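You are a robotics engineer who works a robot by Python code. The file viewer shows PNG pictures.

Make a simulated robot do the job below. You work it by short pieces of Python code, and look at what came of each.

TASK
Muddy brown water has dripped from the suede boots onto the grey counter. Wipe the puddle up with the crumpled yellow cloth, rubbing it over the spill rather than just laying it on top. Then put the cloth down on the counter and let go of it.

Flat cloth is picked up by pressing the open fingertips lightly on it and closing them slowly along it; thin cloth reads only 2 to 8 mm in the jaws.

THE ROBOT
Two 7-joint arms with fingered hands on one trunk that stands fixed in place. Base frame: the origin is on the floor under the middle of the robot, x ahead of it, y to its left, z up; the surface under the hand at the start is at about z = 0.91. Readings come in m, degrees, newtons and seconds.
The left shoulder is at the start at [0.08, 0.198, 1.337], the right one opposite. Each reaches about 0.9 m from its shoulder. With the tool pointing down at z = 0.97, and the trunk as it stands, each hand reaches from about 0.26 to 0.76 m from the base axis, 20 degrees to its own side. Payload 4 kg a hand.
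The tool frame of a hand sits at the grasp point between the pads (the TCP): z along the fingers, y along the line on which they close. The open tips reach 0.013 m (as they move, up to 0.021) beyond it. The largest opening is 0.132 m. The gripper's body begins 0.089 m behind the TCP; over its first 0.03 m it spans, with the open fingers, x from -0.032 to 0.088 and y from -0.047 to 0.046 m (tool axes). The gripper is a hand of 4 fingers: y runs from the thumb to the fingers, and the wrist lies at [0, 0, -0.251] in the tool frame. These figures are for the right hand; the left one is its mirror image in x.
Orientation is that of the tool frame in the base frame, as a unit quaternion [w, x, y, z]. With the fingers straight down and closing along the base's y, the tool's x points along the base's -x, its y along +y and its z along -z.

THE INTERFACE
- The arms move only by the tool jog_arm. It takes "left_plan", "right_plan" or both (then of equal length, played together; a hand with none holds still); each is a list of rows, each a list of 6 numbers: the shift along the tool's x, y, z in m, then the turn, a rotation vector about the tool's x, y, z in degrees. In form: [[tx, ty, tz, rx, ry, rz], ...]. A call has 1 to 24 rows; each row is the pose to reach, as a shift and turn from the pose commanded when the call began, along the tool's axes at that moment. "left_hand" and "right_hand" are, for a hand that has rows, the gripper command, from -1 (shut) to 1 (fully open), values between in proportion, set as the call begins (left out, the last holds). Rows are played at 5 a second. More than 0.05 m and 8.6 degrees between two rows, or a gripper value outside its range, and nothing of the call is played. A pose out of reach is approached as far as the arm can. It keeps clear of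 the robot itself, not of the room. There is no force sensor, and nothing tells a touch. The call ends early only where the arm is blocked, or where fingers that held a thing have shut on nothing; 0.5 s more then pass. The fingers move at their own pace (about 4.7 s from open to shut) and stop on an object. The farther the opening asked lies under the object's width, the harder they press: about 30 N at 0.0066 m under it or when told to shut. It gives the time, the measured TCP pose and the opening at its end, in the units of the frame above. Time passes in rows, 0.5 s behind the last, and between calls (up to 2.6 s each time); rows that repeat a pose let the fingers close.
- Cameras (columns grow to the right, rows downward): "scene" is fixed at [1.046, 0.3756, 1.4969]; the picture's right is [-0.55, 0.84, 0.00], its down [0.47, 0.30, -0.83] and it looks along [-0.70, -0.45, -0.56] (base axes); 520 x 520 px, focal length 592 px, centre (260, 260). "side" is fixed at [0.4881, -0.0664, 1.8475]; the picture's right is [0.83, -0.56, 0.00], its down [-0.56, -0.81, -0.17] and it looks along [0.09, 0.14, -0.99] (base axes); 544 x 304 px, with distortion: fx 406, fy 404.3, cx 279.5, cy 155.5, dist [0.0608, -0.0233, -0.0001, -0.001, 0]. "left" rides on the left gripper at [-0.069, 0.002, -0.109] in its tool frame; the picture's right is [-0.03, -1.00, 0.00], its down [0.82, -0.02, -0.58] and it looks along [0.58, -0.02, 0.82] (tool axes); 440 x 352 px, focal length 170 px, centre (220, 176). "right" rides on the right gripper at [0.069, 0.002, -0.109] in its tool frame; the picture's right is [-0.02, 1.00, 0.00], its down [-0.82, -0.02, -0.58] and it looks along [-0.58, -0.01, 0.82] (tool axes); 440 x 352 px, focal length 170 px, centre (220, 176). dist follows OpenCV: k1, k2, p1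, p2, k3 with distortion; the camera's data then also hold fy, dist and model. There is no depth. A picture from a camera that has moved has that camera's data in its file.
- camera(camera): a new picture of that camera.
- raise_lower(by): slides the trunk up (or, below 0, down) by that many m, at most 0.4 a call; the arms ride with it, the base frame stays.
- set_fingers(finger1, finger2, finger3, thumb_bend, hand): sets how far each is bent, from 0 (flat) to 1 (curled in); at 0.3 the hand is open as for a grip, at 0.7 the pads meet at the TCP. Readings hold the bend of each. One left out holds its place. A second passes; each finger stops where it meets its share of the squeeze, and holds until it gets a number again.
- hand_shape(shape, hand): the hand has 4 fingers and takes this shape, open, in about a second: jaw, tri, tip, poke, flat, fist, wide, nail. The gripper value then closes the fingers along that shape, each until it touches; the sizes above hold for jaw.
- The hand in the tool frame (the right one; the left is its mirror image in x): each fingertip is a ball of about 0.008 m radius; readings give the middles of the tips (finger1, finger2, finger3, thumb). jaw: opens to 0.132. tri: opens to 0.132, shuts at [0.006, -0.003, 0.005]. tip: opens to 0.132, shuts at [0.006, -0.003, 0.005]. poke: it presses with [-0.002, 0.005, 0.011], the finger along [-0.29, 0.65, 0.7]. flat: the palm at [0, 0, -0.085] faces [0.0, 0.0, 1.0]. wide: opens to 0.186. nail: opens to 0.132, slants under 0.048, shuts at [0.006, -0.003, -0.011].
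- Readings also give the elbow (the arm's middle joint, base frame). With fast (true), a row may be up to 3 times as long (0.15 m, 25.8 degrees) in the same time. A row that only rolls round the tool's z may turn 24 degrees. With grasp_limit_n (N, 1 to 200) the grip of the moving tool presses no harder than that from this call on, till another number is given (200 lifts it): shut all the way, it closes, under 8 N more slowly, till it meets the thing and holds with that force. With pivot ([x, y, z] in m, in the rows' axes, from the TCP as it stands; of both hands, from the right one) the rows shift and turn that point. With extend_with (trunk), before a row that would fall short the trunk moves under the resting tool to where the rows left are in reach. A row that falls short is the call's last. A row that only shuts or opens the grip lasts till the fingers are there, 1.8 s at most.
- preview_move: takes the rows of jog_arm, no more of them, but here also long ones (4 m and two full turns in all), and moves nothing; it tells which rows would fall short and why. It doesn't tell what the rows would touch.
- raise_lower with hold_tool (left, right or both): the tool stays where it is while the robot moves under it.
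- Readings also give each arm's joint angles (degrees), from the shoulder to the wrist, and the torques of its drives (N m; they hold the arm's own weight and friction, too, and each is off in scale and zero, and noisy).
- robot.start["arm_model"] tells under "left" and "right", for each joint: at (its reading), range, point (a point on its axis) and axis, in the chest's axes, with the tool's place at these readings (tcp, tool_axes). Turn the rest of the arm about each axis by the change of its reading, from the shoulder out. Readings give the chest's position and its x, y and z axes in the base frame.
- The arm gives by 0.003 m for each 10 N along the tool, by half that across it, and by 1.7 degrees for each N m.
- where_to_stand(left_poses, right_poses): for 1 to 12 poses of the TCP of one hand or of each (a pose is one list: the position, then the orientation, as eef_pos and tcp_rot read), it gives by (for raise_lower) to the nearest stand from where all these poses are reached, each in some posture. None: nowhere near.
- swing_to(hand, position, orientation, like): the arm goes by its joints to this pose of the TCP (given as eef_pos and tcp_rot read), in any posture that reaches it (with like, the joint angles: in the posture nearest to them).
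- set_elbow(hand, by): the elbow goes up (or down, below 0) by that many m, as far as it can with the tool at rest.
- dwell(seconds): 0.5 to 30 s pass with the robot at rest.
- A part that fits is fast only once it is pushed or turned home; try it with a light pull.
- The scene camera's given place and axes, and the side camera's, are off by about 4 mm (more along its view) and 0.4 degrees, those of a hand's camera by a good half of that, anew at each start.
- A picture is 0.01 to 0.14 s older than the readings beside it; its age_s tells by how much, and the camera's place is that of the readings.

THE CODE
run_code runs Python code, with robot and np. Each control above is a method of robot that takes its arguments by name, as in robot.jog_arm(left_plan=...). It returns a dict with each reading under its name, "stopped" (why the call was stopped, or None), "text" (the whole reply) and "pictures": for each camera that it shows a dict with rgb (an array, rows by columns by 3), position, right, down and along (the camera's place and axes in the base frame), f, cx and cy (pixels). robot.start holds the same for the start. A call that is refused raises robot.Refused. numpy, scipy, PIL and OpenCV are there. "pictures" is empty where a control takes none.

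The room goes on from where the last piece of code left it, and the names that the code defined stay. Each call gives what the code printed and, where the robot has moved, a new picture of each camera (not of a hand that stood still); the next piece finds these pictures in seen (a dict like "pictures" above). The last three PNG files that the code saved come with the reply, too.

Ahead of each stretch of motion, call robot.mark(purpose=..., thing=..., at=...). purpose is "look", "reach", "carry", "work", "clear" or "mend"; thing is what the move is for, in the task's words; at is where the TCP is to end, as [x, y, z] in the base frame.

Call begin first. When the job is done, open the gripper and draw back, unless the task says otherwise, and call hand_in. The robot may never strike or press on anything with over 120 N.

Request:
begin()

```text
The code runs in /workdir/runs/start0.
t: 0.0
left_eef_pos: [0.5656, 0.3023, 1.1184]
left_tcp_rot: [0.0, 0.0, 1.0, 0.001]
left_grip_width: 0.132
left_shape: jaw
left_bend: [0.3, 0.3, 0.3, 0.3]
left_fingertips: [[-0.0184, 0.0739, 0.0052], [0.0184, 0.0733, 0.0052], [0.0176, -0.0737, 0.0043], [-0.0183, -0.0744, 0.0044]]
left_joint angles: [12.3, 20.4, 92.0, 2.2, 63.7, -152.3, 141.5]
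left_joint torques: [-1.13, 16.76, 11.83, 4.87, 0.0, -0.03, 0.05]
left_elbow: [0.2743, 0.2408, 1.2775]
right_eef_pos: [0.5662, -0.2898, 1.1179]
right_tcp_rot: [0.0, 0.0, 1.0, 0.0]
right_grip_width: 0.1319
right_shape: jaw
right_bend: [0.3, 0.3, 0.3, 0.3]
right_fingertips: [[0.0184, 0.0737, 0.0049], [-0.0177, 0.0739, 0.0044], [-0.018, -0.0742, 0.0053], [0.0174, -0.0743, 0.0053]]
right_joint angles: [10.8, 18.4, 87.7, 12.0, 105.7, 164.0, 4.9]
right_joint torques: [-0.33, 13.24, 9.76, 5.16, -0.17, -0.09, -0.02]
right_elbow: [0.2809, -0.2368, 1.2587]
trunk travel left (down, up): [-0.746, 0.094]
chest position: [0.0049, -0.0002, 1.3372]
chest axes: [[1.0, 0.0004, -0.003], [-0.0004, 1.0, 0.0], [0.003, 0.0, 1.0]]
at 0 s; pictures: scene, right, left, side
```

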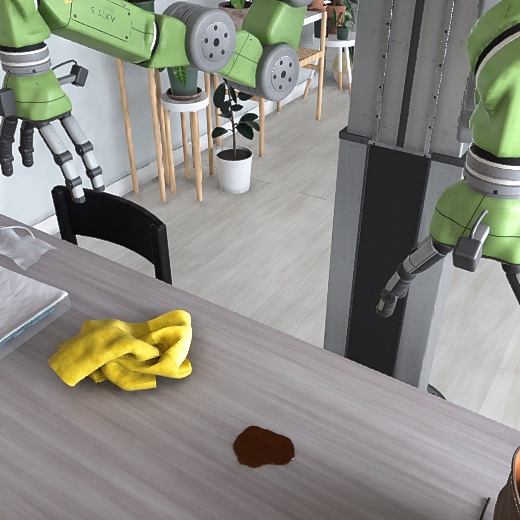

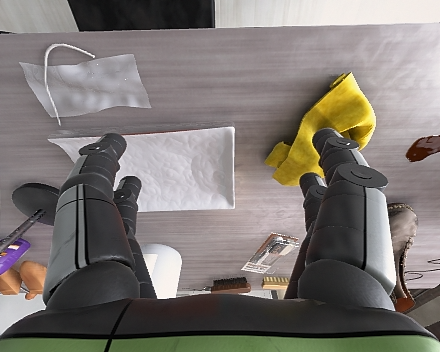

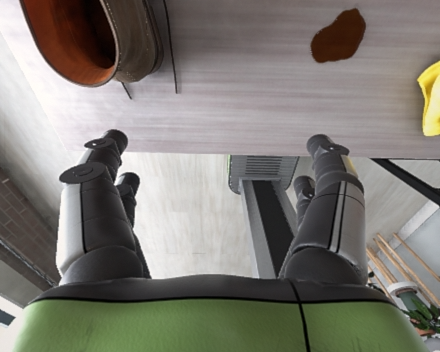

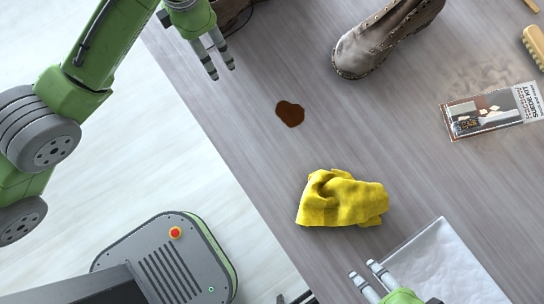

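```python
import cv2
from PIL import Image
P=robot.start['pictures']
for k,v in P.items():
    print(k,{a:(b if a!='rgb' else b.shape) for a,b in v.items()})
def save(p,name,s=2,box=None):
    im=Image.fromarray(p['rgb'])
    if box: im=im.crop(box)
    im.resize((int(im.width*s),int(im.height*s)),Image.LANCZOS).save(name)
save(P['scene'],'a.png',2);save(P['side'],'b.png',3);save(P['right'],'c.png',2.5)
print(robot.start['arm_model'])
```

```text
scene {'position': array([1.046 , 0.3756, 1.4969]), 'right': array([-0.5452,  0.8383,  0.    ]), 'down': array([ 0.4685,  0.3047, -0.8293]), 'along': array([-0.6952, -0.4522, -0.5589]), 'f': 591.9, 'cx': 260.0, 'cy': 260.0, 'age_s': 0.089, 'rgb': (520, 520, 3)}
right {'position': array([ 0.4977, -0.2881,  1.2265]), 'right': array([0.0258, 0.9997, 0.002 ]), 'down': array([ 0.817 , -0.0222,  0.5762]), 'along': array([ 0.576 , -0.0133, -0.8173]), 'f': 169.9, 'cx': 220.0, 'cy': 176.0, 'age_s': 0.103, 'rgb': (352, 440, 3)}
left {'position': array([0.6337, 0.3045, 1.2264]), 'right': array([ 0.0253, -0.9997, -0.0017]), 'down': array([-0.8158, -0.0216,  0.5779]), 'along': array([-0.5778, -0.0133, -0.8161]), 'f': 169.9, 'cx': 220.0, 'cy': 176.0, 'age_s': 0.102, 'rgb': (352, 440, 3)}
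side {'position': array([ 0.4881, -0.0664,  1.8475]), 'right': array([ 0.8258, -0.564 ,  0.    ]), 'down': array([-0.5563, -0.8144, -0.165 ]), 'along': array([ 0.0931,  0.1362, -0.9863]), 'f': 406.0, 'cx': 279.5, 'cy': 155.5, 'fy': 404.3, 'dist': array([ 0.0608, -0.0233, -0.0001, -0.001 ,  0.    ]), 'model': 'radial', 'age_s': 0.084, 'rgb': (304, 544, 3)}
{'left': {'at': [12.28, 20.45, 91.99, 2.17, 63.73, -152.29, 141.46], 'range': [[-107.0, 107.0], [-66.0, 124.0], [-26.0, 95.0], [2.0, 147.0], [-164.0, 164.0], [-164.0, 164.0], [-172.0, 172.0]], 'point': [[0.0757, 0.1975, 0.1004], [0.076, 0.1975, 0.0004], [0.1338, 0.21, -0.1568], [0.2718, 0.24, -0.059], [0.3732, 0.2621, -0.0508], [0.5572, 0.3022, 0.0362], [0.5576, 0.3023, -0.0338]], 'axis': [[-0.003, 0.0, 1.0], [0.2126, -0.9771, 0.0006], [0.2126, -0.9771, 0.0006], [0.2126, -0.9771, 0.0006], [-0.8871, -0.1933, -0.4191], [-0.6803, -0.5399, 0.4957], [-0.0059, -0.0009, 1.0]], 'slides': [False, False, False, False, False, False, False], 'tcp': [0.5587, 0.3024, -0.2152], 'tool_axes': [[-1.0, 0.0001, -0.0059], [0.0001, 1.0, 0.0009], [0.0059, 0.0009, -1.0]]}, 'right': {'at': [10.8, 18.44, 87.71, 12.04, 105.72, 164.02, 4.87], 'range': [[-107.0, 107.0], [-66.0, 124.0], [-26.0, 95.0], [2.0, 147.0], [-164.0, 164.0], [-164.0, 164.0], [-172.0, 172.0]], 'point': [[0.0757, -0.1976, 0.1004], [0.076, -0.1976, 0.0004], [0.1287, -0.2075, -0.1588], [0.277, -0.2359, -0.077], [0.3783, -0.2552, -0.0623], [0.5576, -0.2895, 0.0362], [0.5579, -0.2895, -0.0338]], 'axis': [[0.003, 0.0, -1.0], [-0.1874, -0.9823, -0.0006], [-0.1874, -0.9823, -0.0006], [-0.1874, -0.9823, -0.0006], [0.8643, -0.1652, 0.475], [0.8653, 0.074, -0.4958], [0.0051, 0.0002, -1.0]], 'slides': [False, False, False, False, False, False, False], 'tcp': [0.5589, -0.2894, -0.2151], 'tool_axes':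 [[-1.0, -0.0004, -0.0051], [-0.0004, 1.0, 0.0002], [0.0051, 0.0002, -1.0]]}}
at 0 s; pictures: a.png, b.png, c.png
```

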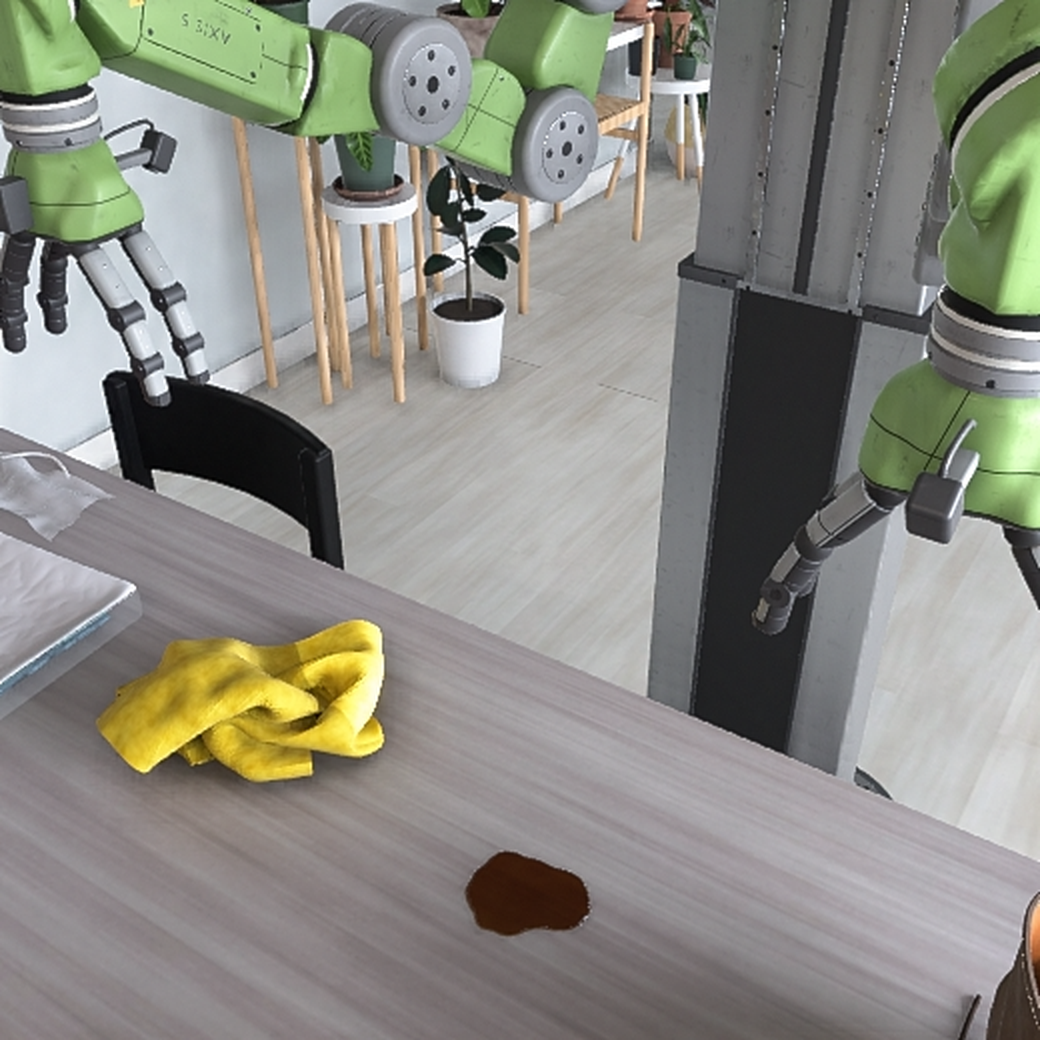

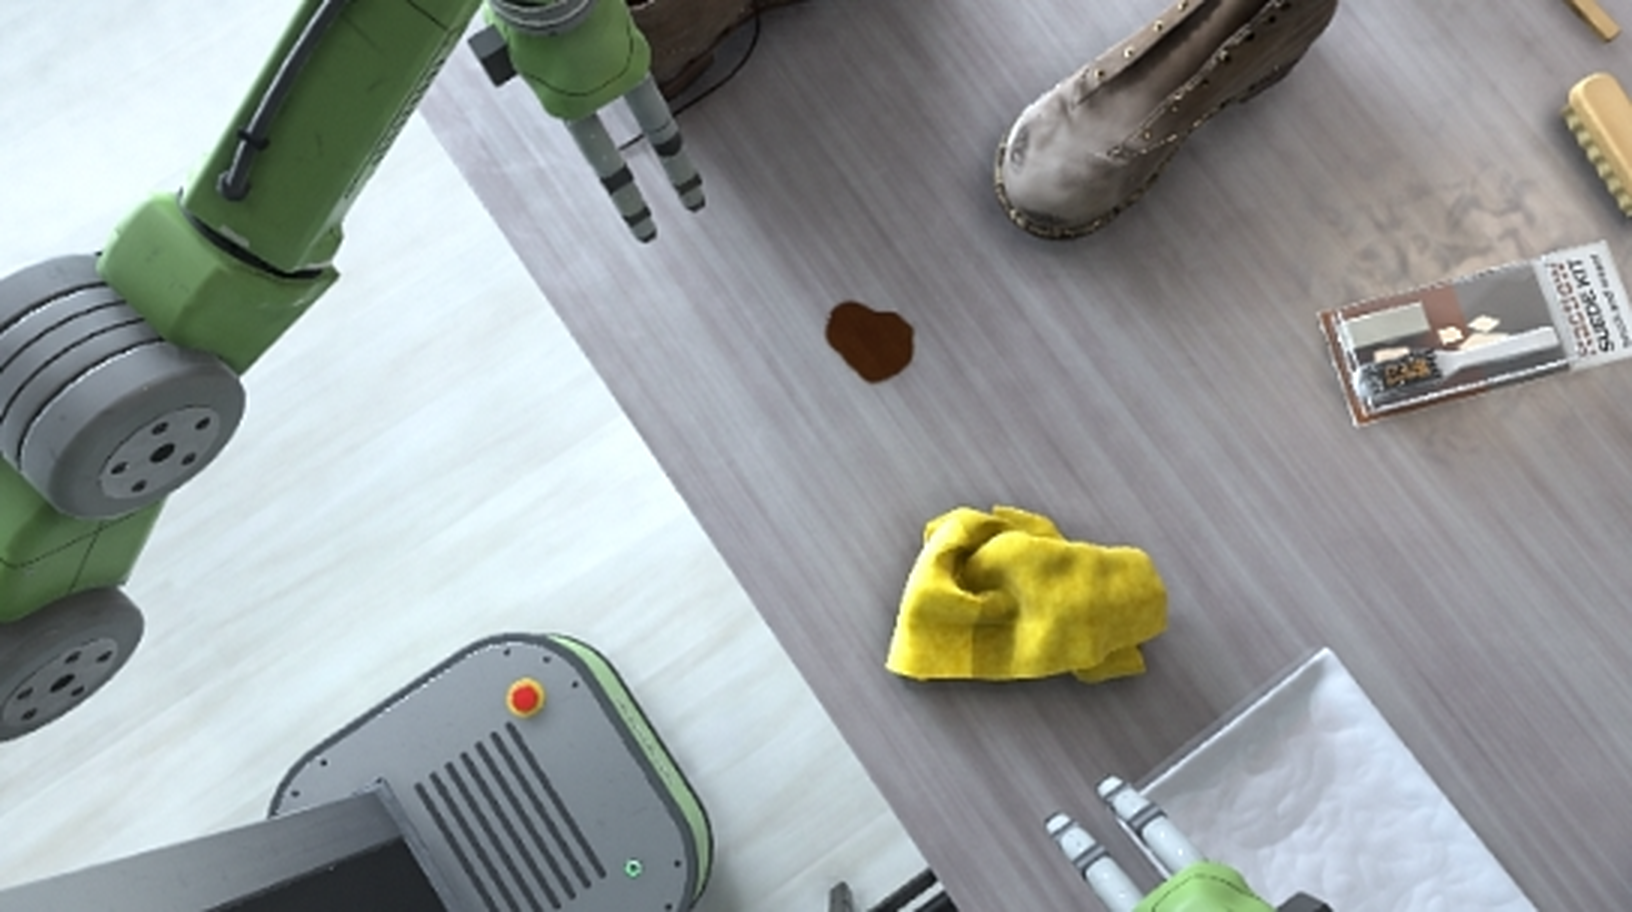

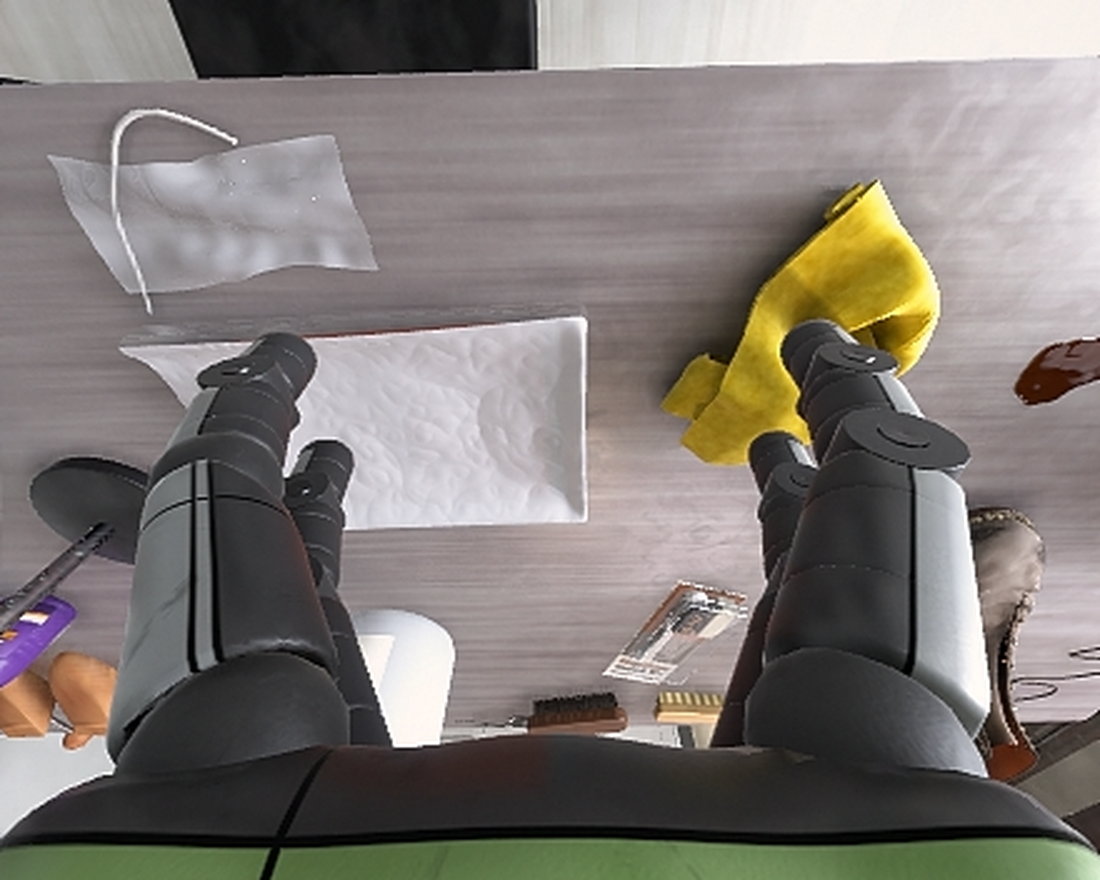

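```python
from scipy.spatial.transform import Rotation as Rot
def ray(p,u,v):
    fy=p.get('fy',p['f'])
    if 'dist' in p:
        K=np.array([[p['f'],0,p['cx']],[0,fy,p['cy']],[0,0,1]])
        x,y=cv2.undistortPoints(np.array([[[u,v]]],float),K,np.array(p['dist'])).ravel()
    else: x,y=(u-p['cx'])/p['f'],(v-p['cy'])/fy
    d=p['along']+x*p['right']+y*p['down']
    return np.array(p['position']),d/np.linalg.norm(d)
def onz(p,u,v,z):
    o,d=ray(p,u,v); return o+d*(z-o[2])/d[2]
def proj(p,X):
    X=np.asarray(X,float)-p['position']
    z=X@p['along']; x=X@p['right']/z; y=X@p['down']/z
    if 'dist' in p:
        k1,k2,p1,p2,k3=p['dist']; r=x*x+y*y; s=1+k1*r+k2*r*r+k3*r**3
        x,y=x*s+2*p1*x*y+p2*(r+2*x*x),y*s+p1*(r+2*y*y)+2*p2*x*y
    return np.stack([p['cx']+p['f']*x,p['cy']+p.get('fy',p['f'])*y],-1)
def tri(obs):
    A=np.zeros((3,3));b=np.zeros(3);R=[ray(*o) for o in obs]
    for o,d in R:
        M=np.eye(3)-np.outer(d,d);A+=M;b+=M@o
    X=np.linalg.solve(A,b)
    return X,[round(float(np.linalg.norm(np.cross(X-o,d))),4) for o,d in R]
def biggest(m):
    n,l,s,c=cv2.connectedComponentsWithStats(m.astype(np.uint8))
    i=1+np.argmax(s[1:,4]); return l==i
def ymask(p):
    h=cv2.cvtColor(p['rgb'],cv2.COLOR_RGB2HSV)
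    return (h[...,0]>=20)&(h[...,0]<=34)&(h[...,1]>130)&(h[...,2]>40)
def pmask(p,box):
    h=cv2.cvtColor(p['rgb'],cv2.COLOR_RGB2HSV)
    m=(h[...,0]<20)&(h[...,1]>110)&(h[...,2]<150)
    M=np.zeros_like(m);M[box[1]:box[3],box[0]:box[2]]=1
    return biggest(m&M)
obs=[];PM={}
for k,b in dict(scene=(220,410,310,480),side=(265,90,315,135),left=(300,0,380,70)).items():
    m=pmask(P[k],b);PM[k]=m;v,u=np.nonzero(m);obs.append((P[k],u.mean(),v.mean()))
    pts=np.array([onz(P[k],a,c,0.91) for a,c in zip(u,v)])
    print(k,u.mean(),v.mean(),pts.mean(0),pts.min(0),pts.max(0))
print(tri(obs),tri(obs[:2]),tri(obs[1:]),tri(obs[::2]))
def ortho(p,z,xr=(0.35,0.95),yr=(-0.3,0.45),s=1200):
    xs=np.arange(xr[1],xr[0],-1/s);ys=np.arange(yr[1],yr[0],-1/s)
    Y,X=np.meshgrid(ys,xs)
    uv=proj(p,np.stack([X,Y,np.full_like(X,z)],-1)).astype(np.float32)
    im=cv2.remap(p['rgb'],uv[...,0],uv[...,1],cv2.INTER_CUBIC)
    for x in np.arange(np.ceil(xr[0]*20)/20,xr[1],0.05):
        r=int((xr[1]-x)*s);cv2.line(im,(0,r),(im.shape[1],r),(0,160,255),1);cv2.putText(im,'%.2f'%x,(0,r-2),0,0.45,(255,0,0),1)
    for y in np.arange(np.ceil(yr[0]*20)/20,yr[1],0.05):
        c=int((yr[1]-y)*s);cv2.line(im,(c,0),(c,im.shape[0]),(0,160,255),1);cv2.putText(im,'%.2f'%y,(c+2,12),0,0.45,(255,0,0),1)
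    return im
Image.fromarray(ortho(P['side'],0.91)).save('a.png')
save(P['scene'],'b.png',6,(35,290,215,410))
save(P['side'],'c.png',8,(280,155,405,245))
```

```text
scene 262.31476473769607 447.5997836668469 [0.65382282 0.12379162 0.91      ] [0.6248227  0.08926916 0.91      ] [0.68631808 0.16114685 0.91      ]
side 289.82758620689657 112.98275862068965 [0.65506952 0.13434073 0.91      ] [0.62784086 0.101108   0.91      ] [0.68657489 0.17129043 0.91      ]
left 338.8143459915612 37.482594936708864 [0.65898518 0.13398834 0.91      ] [0.63077593 0.10099555 0.91      ] [0.68949595 0.17193792 0.91      ]
(array([0.65717759, 0.13167165, 0.9139717 ]), [0.0056, 0.0033, 0.0044]) (array([0.65610009, 0.12978116, 0.91680329]), [0.0038, 0.0038]) (array([0.6573287 , 0.13416561, 0.90969269]), [0.0022, 0.0022]) (array([0.65872993, 0.13071942, 0.91397904]), [0.0047, 0.0047])
at 0 s; pictures: a.png, b.png, c.png
```

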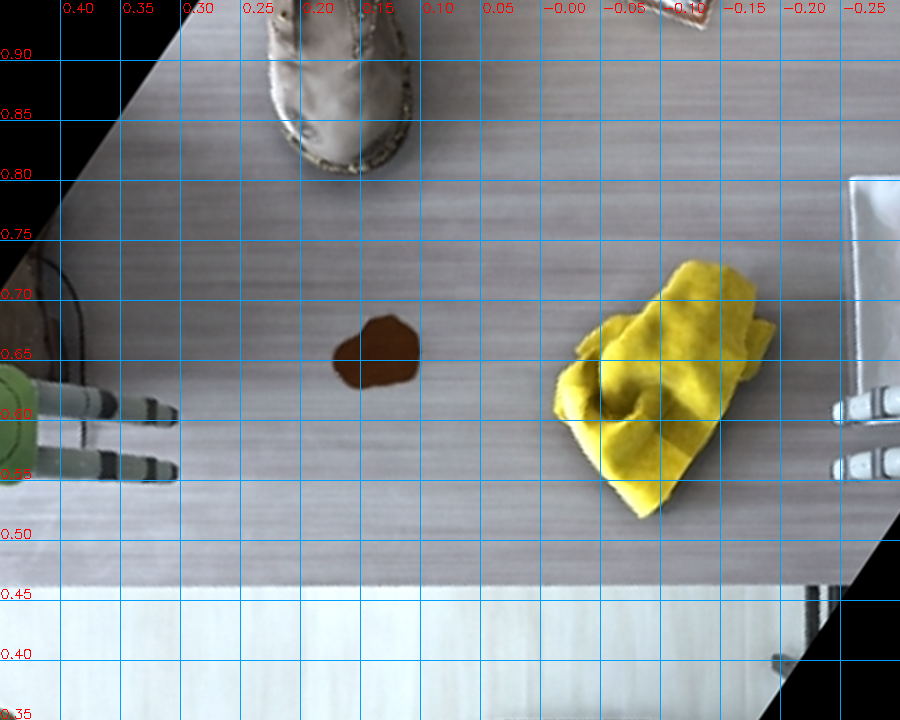

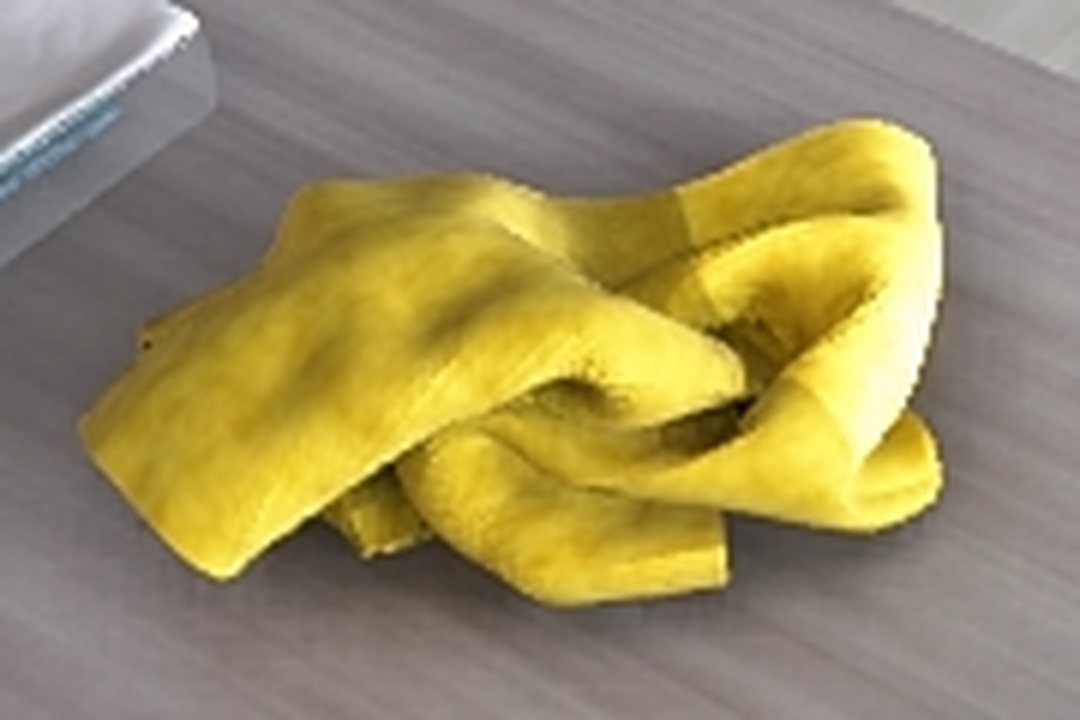

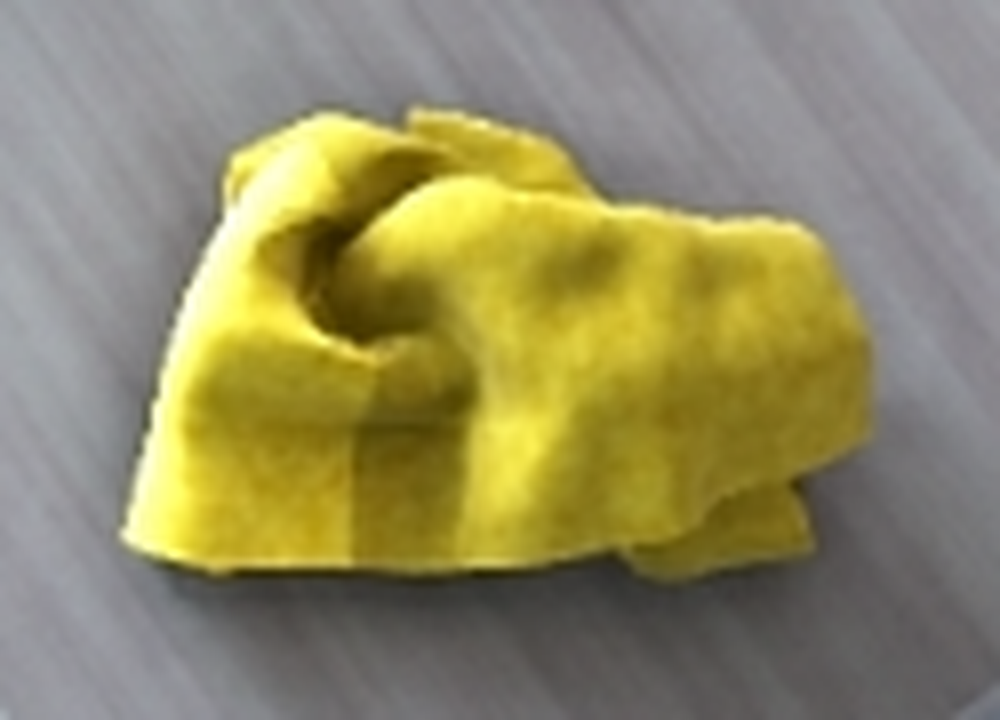

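```python
S=lambda u,v:(P['scene'],35+u/6-.5,290+v/6-.5)
D=lambda u,v:(P['side'],280+u/8-.5,155+v/8-.5)
Rr=lambda u,v:(P['right'],u/2.5-.5,v/2.5-.5)
for n,o in dict(near=[S(880,122),D(125,540),Rr(878,181)],near2=[D(125,540),Rr(878,181)],flap=[S(725,515),D(412,112)],far1=[S(225,578),D(810,228)],far2=[S(80,430),D(872,345)],far3=[D(870,435),Rr(683,440)],flap2=[D(815,548),Rr(662,405)],nose=[S(742,375),D(335,275)],patch=[S(695,255),D(372,355)],patch2=[S(678,190),D(355,565)],top=[S(480,178),D(490,450)]).items():
    print(n,tri(o))
ims=[]
for z in (0.93,0.95,0.97):
    ims.append(np.hstack([ortho(P[k],z,(0.48,0.78),(-0.24,0.06),1400) for k in ('side','scene','right')]))
Image.fromarray(np.vstack(ims)).save('a.png')
save(P['left'],'b.png',2.5)
# counter edge
for k,pts in dict(scene=[(340/2,567/2),(890/2,799/2)],side=[(430/3,130/3),(920/3,870/3)],right=[(600/2.5,69/2.5),(1050/2.5,59/2.5)],left=[(150,152),(290,155.5)]).items():
    print(k,[onz(P[k],u,v,0.91).round(4) for u,v in pts])
```

```text
near (array([ 0.5226061 , -0.09411397,  0.93669063]), [0.0101, 0.0113, 0.0029])
near2 (array([ 0.52089564, -0.08420505,  0.91689   ]), [0.002, 0.002])
flap (array([ 0.65486795, -0.03474295,  0.94551814]), [0.0046, 0.0046])
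far1 (array([ 0.72550105, -0.12033634,  0.9391109 ]), [0.0, 0.0])
far2 (array([ 0.71975532, -0.15831201,  0.95766297]), [0.0058, 0.0058])
far3 (array([ 0.70884926, -0.17842   ,  0.92712986]), [0.0018, 0.0018])
flap2 (array([ 0.68040116, -0.19691875,  0.91461673]), [0.0024, 0.0024])
nose (array([ 0.61349603, -0.06235904,  0.94032244]), [0.0079, 0.0079])
patch (array([ 0.60512804, -0.08438419,  0.95951058]), [0.0057, 0.0057])
patch2 (array([ 0.56946906, -0.12792936,  0.93390484]), [0.0037, 0.0037])
top (array([ 0.61929176, -0.12675596,  0.97307435]), [0.0119, 0.0119])
scene [array([ 0.4572, -0.1872,  0.91  ]), array([0.4584, 0.2835, 0.91  ])]
side [array([0.4602, 0.4781, 0.91  ]), array([ 0.4559, -0.22  ,  0.91  ])]
right [array([ 0.4654, -0.2584,  0.91  ]), array([ 0.4676, -0.0069,  0.91  ])]
left [array([0.4669, 0.4462, 0.91  ]), array([0.4663, 0.1537, 0.91  ])]
at 0 s; pictures: a.png, b.png
```

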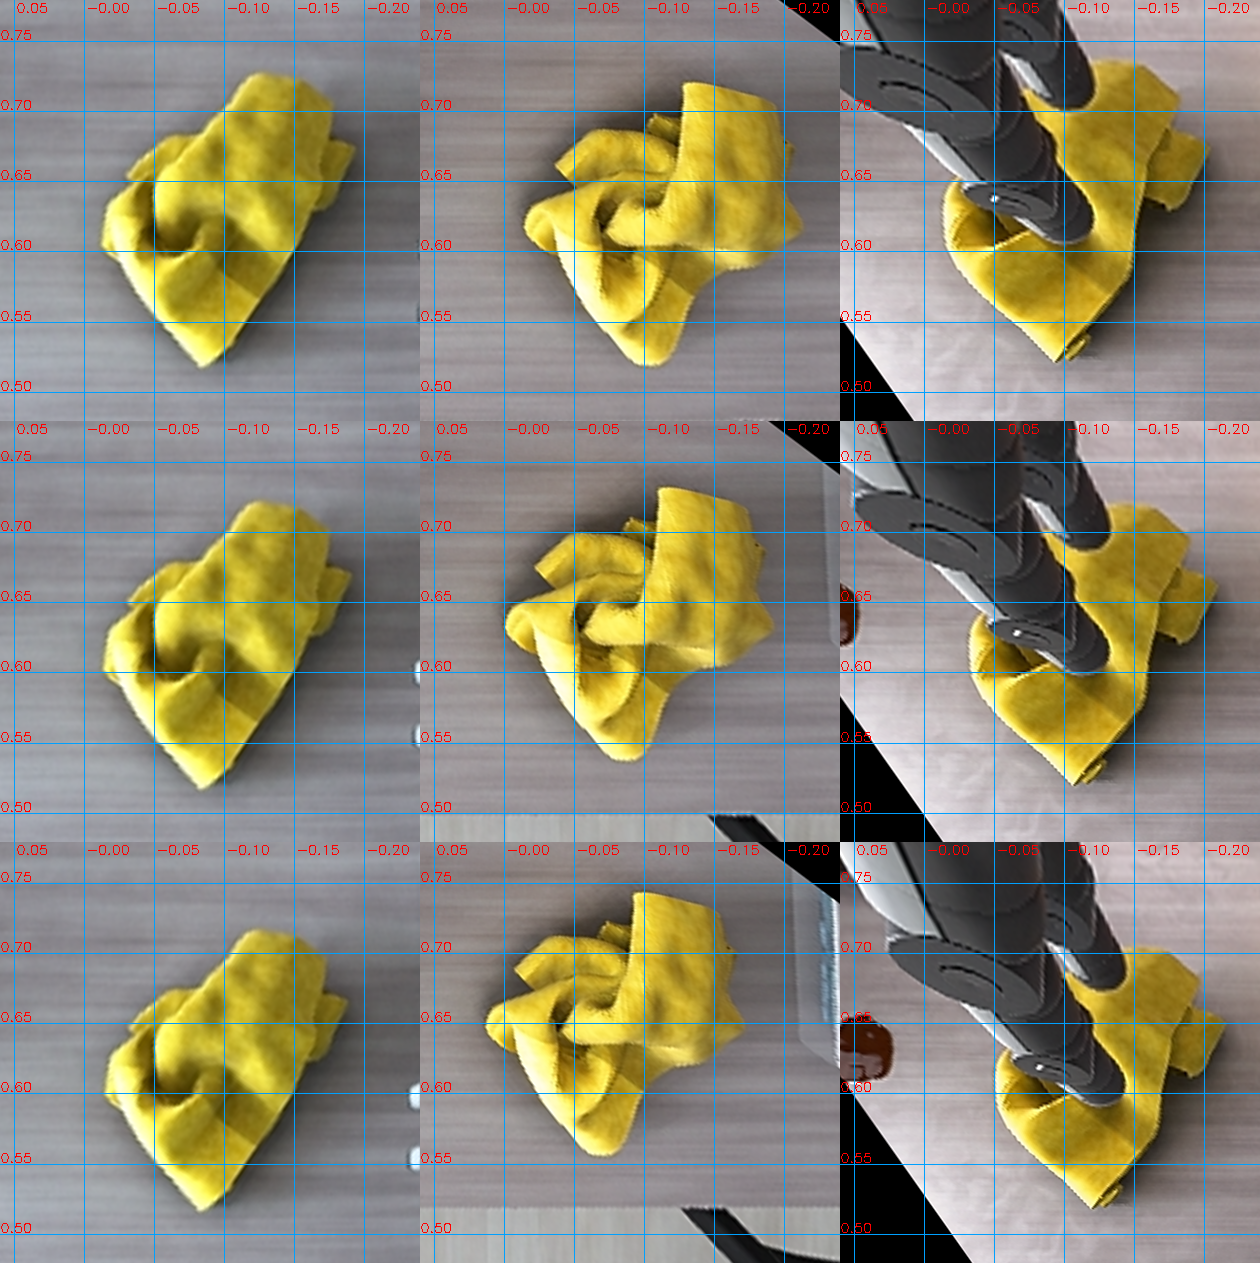

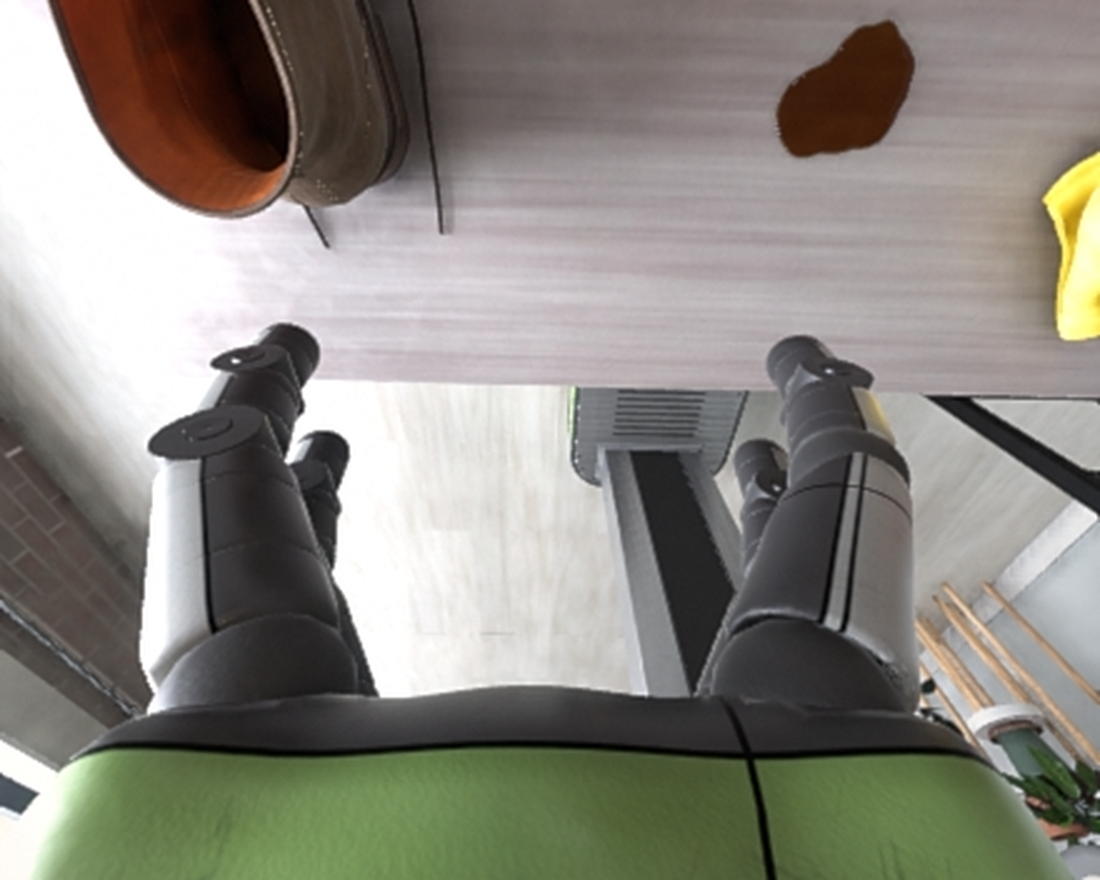

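```python
m=biggest(ymask(P['side']));v,u=np.nonzero(m)
C=np.array([onz(P['side'],a,b,0.935) for a,b in zip(u,v)])[:,:2]+[0.004,0]
c0=C.mean(0);print('centroid',c0)
for yaw in (-25,-33,-40):
    a=np.radians(yaw);l=np.array([np.cos(a),np.sin(a)]);n=np.array([-np.sin(a),np.cos(a)])
    s=(C-c0)@l;t=(C-c0)@n
    print(yaw,s.min().round(3),s.max().round(3),[(round(x,3),t[abs(s-x)<0.004].min().round(3),t[abs(s-x)<0.004].max().round(3)) for x in np.arange(-0.054,0.06,0.018).tolist()])
def Rq(q): return Rot.from_quat([q[1],q[2],q[3],q[0]])
def qR(R): x,y,z,w=R.as_quat(); return [w,x,y,z]
def Rd(yaw): return Rot.from_euler('z',yaw,degrees=True)*Rq([0,0,1,0])
def pose(p,yaw): return [float(x) for x in list(p)+qR(Rd(yaw))]
ps=[pose([c0[0],c0[1],1.03],-35),pose([c0[0],c0[1],0.93],-35),pose([0.70,0.13,0.925],-35),pose([0.656,0.2,0.925],-35),pose([0.6,0.13,0.925],-35)]
print(robot.where_to_stand(left_poses=ps)['text'])
print(robot.where_to_stand(right_poses=ps)['text'])
def rel(p0,R0,p,R): return [float(x) for x in list(R0.inv().apply(np.array(p)-p0))+list((R0.inv()*R).as_rotvec(degrees=True))]
p0=np.array(robot.start['left_eef_pos']);R0=Rq(robot.start['left_tcp_rot'])
print(robot.preview_move(left_plan=[rel(p0,R0,p[:3],Rq(p[3:])) for p in ps])['text'])
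print('boot rim',tri([(P['left'],290/2.5,130/2.5),(P['scene'],514,470)]))
```

```text
centroid [ 0.63503474 -0.10647861]
-25 -0.101 0.1 [(-0.054, np.float64(-0.046), np.float64(0.056)), (-0.036, np.float64(-0.051), np.float64(0.076)), (-0.018, np.float64(-0.052), np.float64(0.073)), (-0.0, np.float64(-0.054), np.float64(0.073)), (0.018, np.float64(-0.053), np.float64(0.065)), (0.036, np.float64(-0.06), np.float64(0.046)), (0.054, np.float64(-0.059), np.float64(0.037))]
-33 -0.096 0.1 [(-0.054, np.float64(-0.052), np.float64(0.057)), (-0.036, np.float64(-0.053), np.float64(0.07)), (-0.018, np.float64(-0.055), np.float64(0.072)), (-0.0, np.float64(-0.053), np.float64(0.069)), (0.018, np.float64(-0.052), np.float64(0.065)), (0.036, np.float64(-0.054), np.float64(0.044)), (0.054, np.float64(-0.052), np.float64(0.041))]
-40 -0.091 0.099 [(-0.054, np.float64(-0.059), np.float64(0.065)), (-0.036, np.float64(-0.058), np.float64(0.066)), (-0.018, np.float64(-0.058), np.float64(0.07)), (-0.0, np.float64(-0.054), np.float64(0.068)), (0.018, np.float64(-0.05), np.float64(0.062)), (0.036, np.float64(-0.047), np.float64(0.048)), (0.054, np.float64(-0.048), np.float64(0.048))]
by: None
by: None
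left hand would fall short: row 2 (row 2: the arm is stretched; short by 0.009 m and 0.0 degrees; another posture of the arm reaches the last pose; with extend_with the robot looks for a place from which the rows are in reach)
left fingertips at the last pose, as now bent (base frame): [[0.656, 0.18, 0.921], [0.626, 0.201, 0.921], [0.541, 0.08, 0.921], [0.571, 0.059, 0.921]]
boot rim (array([0.63660989, 0.38881364, 1.04444331]), [0.006, 0.006])
at 0 s; pictures: scene, side
```

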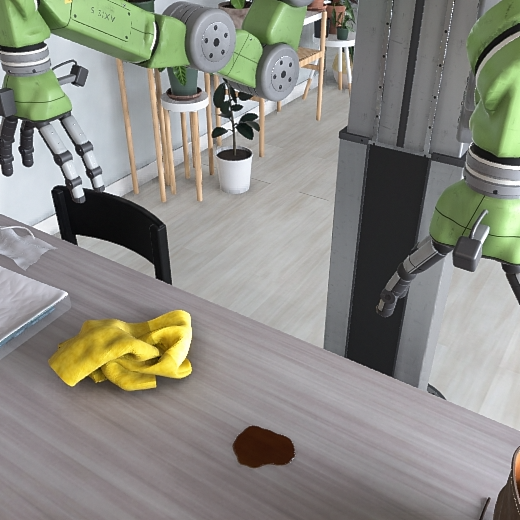

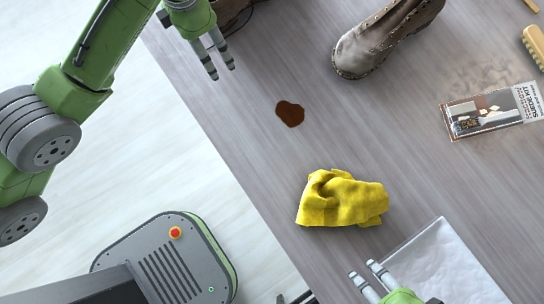

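```python
G=np.array([0.630,-0.093])
for nm,p in dict(hover=[*G,1.02],grasp=[*G,0.935],far=[0.69,0.13,0.93],mid=[0.656,0.13,0.93],left=[0.656,0.19,0.93],near=[0.6,0.13,0.93]).items():
    print(nm,'L',robot.where_to_stand(left_poses=[pose(p,-33)])['text'],'R',robot.where_to_stand(right_poses=[pose(p,-33)])['text'])
ps=[pose([*G,1.03],-33),pose([*G,0.935],-33),pose([*G,0.98],-33),pose([0.69,0.13,0.925],-33),pose([0.656,0.2,0.925],-33),pose([0.6,0.13,0.925],-33)]
print(robot.preview_move(left_plan=[rel(p0,R0,p[:3],Rq(p[3:])) for p in ps])['text'])
for z in (1.118,1.08,1.03,0.98,0.935):
    print(z,robot.preview_move(left_plan=[rel(p0,R0,[*G,z],Rd(-33))])['text'])
AM=robot.start['arm_model']
def fk(side,q):
    m=AM[side];R=Rot.identity();t=np.zeros(3)
    for i in range(7):
        Ri=Rot.from_rotvec(np.array(m['axis'][i])*np.radians(q[i]-m['at'][i]));pt=np.array(m['point'][i])
        t=t+R.apply(pt-Ri.apply(pt));R=R*Ri
    return R.apply(m['tcp'])+t,R*Rot.from_matrix(np.array(m['tool_axes']).T)
from scipy.optimize import least_squares
def ik(side,p,R,cz=1.337,q0=None):
    m=AM[side];rg=np.array(m['range']);q0=np.clip(m['at'] if q0 is None else q0,rg[:,0]+.01,rg[:,1]-.01)
    def f(q):
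        a,b=fk(side,q);return np.r_[a+[0.006,0,cz]-p,0.3*(b*R.inv()).as_rotvec(),1e-5*(q-q0)]
    s=least_squares(f,q0,bounds=(rg[:,0],rg[:,1]));return s.x.round(1),np.linalg.norm(s.fun[:6]).round(4)
for cz in (1.337,1.29,1.25):
    for p in ps: print(cz,np.round(p[:3],3),ik('left',np.array(p[:3]),Rq(p[3:]),cz))
```

```text
hover L by: None R by: 0.0
grasp L by: None R by: -0.1
far L by: None R by: None
mid L by: -0.1 R by: None
left L by: -0.1 R by: None
near L by: -0.1 R by: None
every row is in reach
left fingertips at the last pose, as now bent (base frame): [[0.654, 0.182, 0.921], [0.624, 0.202, 0.921], [0.543, 0.078, 0.921], [0.573, 0.058, 0.921]]
1.118 every row is in reach
left fingertips at the last pose, as now bent (base frame): [[0.684, -0.041, 1.114], [0.653, -0.021, 1.114], [0.573, -0.145, 1.114], [0.603, -0.165, 1.114]]
1.08 every row is in reach
left fingertips at the last pose, as now bent (base frame): [[0.684, -0.041, 1.076], [0.654, -0.021, 1.076], [0.573, -0.145, 1.076], [0.603, -0.165, 1.076]]
1.03 every row is in reach
left fingertips at the last pose, as now bent (base frame): [[0.684, -0.041, 1.026], [0.654, -0.021, 1.026], [0.573, -0.145, 1.026], [0.603, -0.165, 1.026]]
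0.98 every row is in reach
left fingertips at the last pose, as now bent (base frame): [[0.684, -0.041, 0.976], [0.654, -0.021, 0.976], [0.573, -0.145, 0.976], [0.603, -0.165, 0.976]]
0.935 every row is in reach
left fingertips at the last pose, as now bent (base frame): [[0.684, -0.041, 0.931], [0.654, -0.021, 0.931], [0.573, -0.145, 0.931], [0.603, -0.165, 0.931]]
1.337 [ 0.63  -0.093  1.03 ] (array([ -27.9,   58.4,   28. ,   11.4,   41.6, -121.1,  126.5]), np.float64(0.0))
1.337 [ 0.63  -0.093  0.935] (array([ -27.9,   60.6,   11.9,   14.1,   33.1, -104.9,  118. ]), np.float64(0.0))
1.337 [ 0.63  -0.093  0.98 ] (array([ -27.9,   57.7,   22.1,   12.5,   37.2, -113. ,  122. ]), np.float64(0.0))
1.337 [0.69  0.13  0.925] (array([  -6.3,   54.7,   18.1,   14.3,   33.5, -105.8,   96.8]), np.float64(0.0))
1.337 [0.656 0.2   0.925] (array([   0.3,   34.6,   42.5,   15.5,   37.3, -113.5,   94.1]), np.float64(0.0))
1.337 [0.6   0.13  0.925] (array([  -7.4,   14.8,   62.7,   19.4,   40.8, -119.9,  105.2]), np.float64(0.0))
1.29 [ 0.63  -0.093  1.03 ] (array([ -27.9,   61.4,   30.3,   10.3,   45.8, -128. ,  130.7]), np.float64(0.0))
1.29 [ 0.63  -0.093  0.935] (array([ -27.9,   57.6,   22.4,   12.5,   37.4, -113.4,  122.2]), np.float64(0.0))
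1.29 [ 0.63  -0.093  0.98 ] (array([ -27.9,   58.2,   27.7,   11.5,   41.3, -120.6,  126.2]), np.float64(0.0))
1.29 [0.69  0.13  0.925] (array([  -6.3,   52.4,   27.3,   13.6,   37.8, -114.4,  101.2]), np.float64(0.0))
1.29 [0.656 0.2   0.925] (array([   0.3,   34.6,   48. ,   15.6,   42. , -122. ,   98.8]), np.float64(0.0))
1.29 [0.6   0.13  0.925] (array([  -7.4,   15.6,   67.6,   19.1,   46.1, -128.6,  110.5]), np.float64(0.0))
1.25 [ 0.63  -0.093  1.03 ] (array([ -27.9,   65.7,   30.2,    9.4,   49.4, -133.5,  134.3]), np.float64(0.0))
1.25 [ 0.63  -0.093  0.935] (array([ -27.9,   58. ,   27.3,   11.6,   40.9, -119.9,  125.8]), np.float64(0.0))
1.25 [ 0.63  -0.093  0.98 ] (array([ -27.9,   60.6,   30. ,   10.6,   44.9, -126.6,  129.8]), np.float64(0.0))
1.25 [0.69  0.13  0.925] (array([  -6.3,   52.8,   31.8,   13.2,   41.6, -121.2,  104.9]), np.float64(0.0))
1.25 [0.656 0.2   0.925] (array([   0.3,   36. ,   51.4,   15.3,   46.4, -129. ,  103.1]), np.float64(0.0))
1.25 [0.6   0.13  0.925] (array([  -7.4,   17.6,   71.1,   17.8,   51. , -135.8,  115.4]), np.float64(0.0))
at 0 s; pictures: scene, side
```

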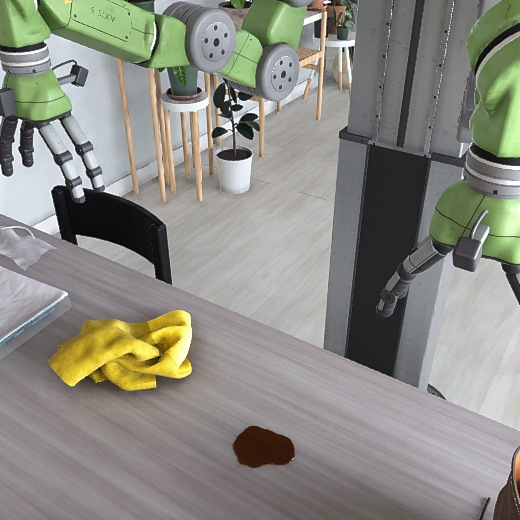

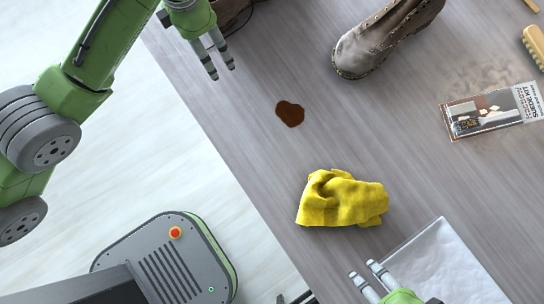

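```python
from scipy.spatial.transform import Slerp
cur={'p':p0.copy(),'R':R0}
def show(r):
    print('stopped',r['stopped'])
    for k in ('t','left_eef_pos','left_tcp_rot','left_grip_width','left_bend','left_fingertips','left_joint angles','left_joint torques','chest position'):
        print(k,r.get(k))
def play(poses,**kw):
    rows=[rel(cur['p'],cur['R'],p,R) for p,R in poses]
    r=robot.jog_arm(left_plan=rows,**kw)
    if r['stopped'] is None: cur['p']=np.array(poses[-1][0],float);cur['R']=poses[-1][1]
    else: cur['p']=np.array(r['left_eef_pos']);cur['R']=Rq(r['left_tcp_rot']);print(r['text'])
    show(r);return r
def ease(n): return (1-np.cos(np.pi*np.arange(1,n+1)/n))/2
T=np.array([*G,1.04]);sl=Slerp([0,1],Rot.concatenate([R0,Rd(-33)]))
poses=[(np.r_[p0[:2]+(T-p0)[:2]*s,p0[2]+(T-p0)[2]*(3*s*s-2*s**3)],sl(s)) for s in ease(15)]
robot.mark(purpose='reach',thing='crumpled yellow cloth',at=T.tolist())
r=play(poses)
```

```text
stopped None
t 4.2
left_eef_pos [0.6274, -0.0925, 1.0411]
left_tcp_rot [0.001, 0.281, 0.96, -0.001]
left_grip_width 0.132
left_bend [0.3, 0.3, 0.3, 0.3]
left_fingertips [[-0.0184, 0.0739, 0.0052], [0.0184, 0.0733, 0.0052], [0.0176, -0.0737, 0.0043], [-0.0183, -0.0744, 0.0044]]
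left_joint angles [-28.0, 56.9, 34.1, 8.3, 42.7, -123.0, 127.9]
left_joint torques [-0.98, 22.77, 13.14, 4.8, 0.08, -0.1, 0.11]
chest position [0.0046, -0.0007, 1.3342]
at 4 s; pictures: scene, left, side
```

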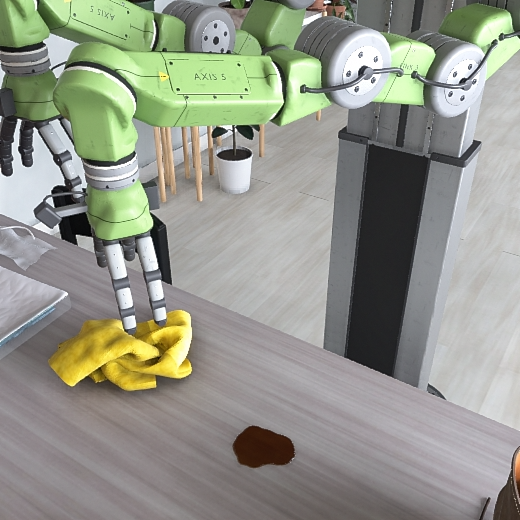

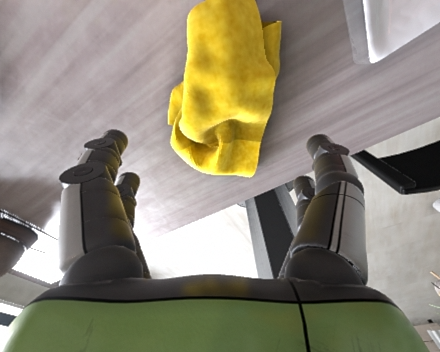

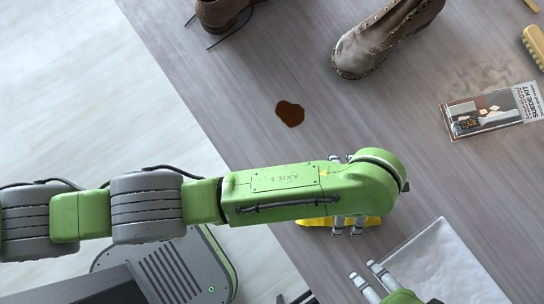

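```python
H1=dict(seen)
p=H1['left'];s=4
im=cv2.resize(p['rgb'],None,fx=s,fy=s,interpolation=cv2.INTER_CUBIC)
for w,col in ((0.066,(255,0,0)),(0.093,(0,0,255)),(0,(0,255,0))):
  for sx in (-1,1):
    for sy in (-1,1):
        a=[proj(p,np.r_[G,z]+Rd(-33).apply([0.018*sx,w*sy,0])) for z in (0.92,0.95)]
        a=[tuple(((x+.5)*s).astype(int).tolist()) for x in a];cv2.line(im,a[0],a[1],col,2);cv2.circle(im,a[0],4,col,-1)
Image.fromarray(im[0:800,400:1400]).save('a.png')
Image.fromarray(np.vstack([np.hstack([ortho(q,z,(0.48,0.78),(-0.24,0.06),1400) for q in (P['side'],p,P['right'])]) for z in (0.915,0.935)])).save('b.png')
print([onz(p,u,v,0.91) for u,v in [(170,229),(240,202),(290,182),(400,139)]])
```

```text
[array([0.47584843, 0.12944609, 0.91      ]), array([ 0.46861103, -0.04095164,  0.91      ]), array([ 0.46602191, -0.13909284,  0.91      ]), array([ 0.45978002, -0.30543634,  0.91      ])]
at 4 s; pictures: a.png, b.png
```

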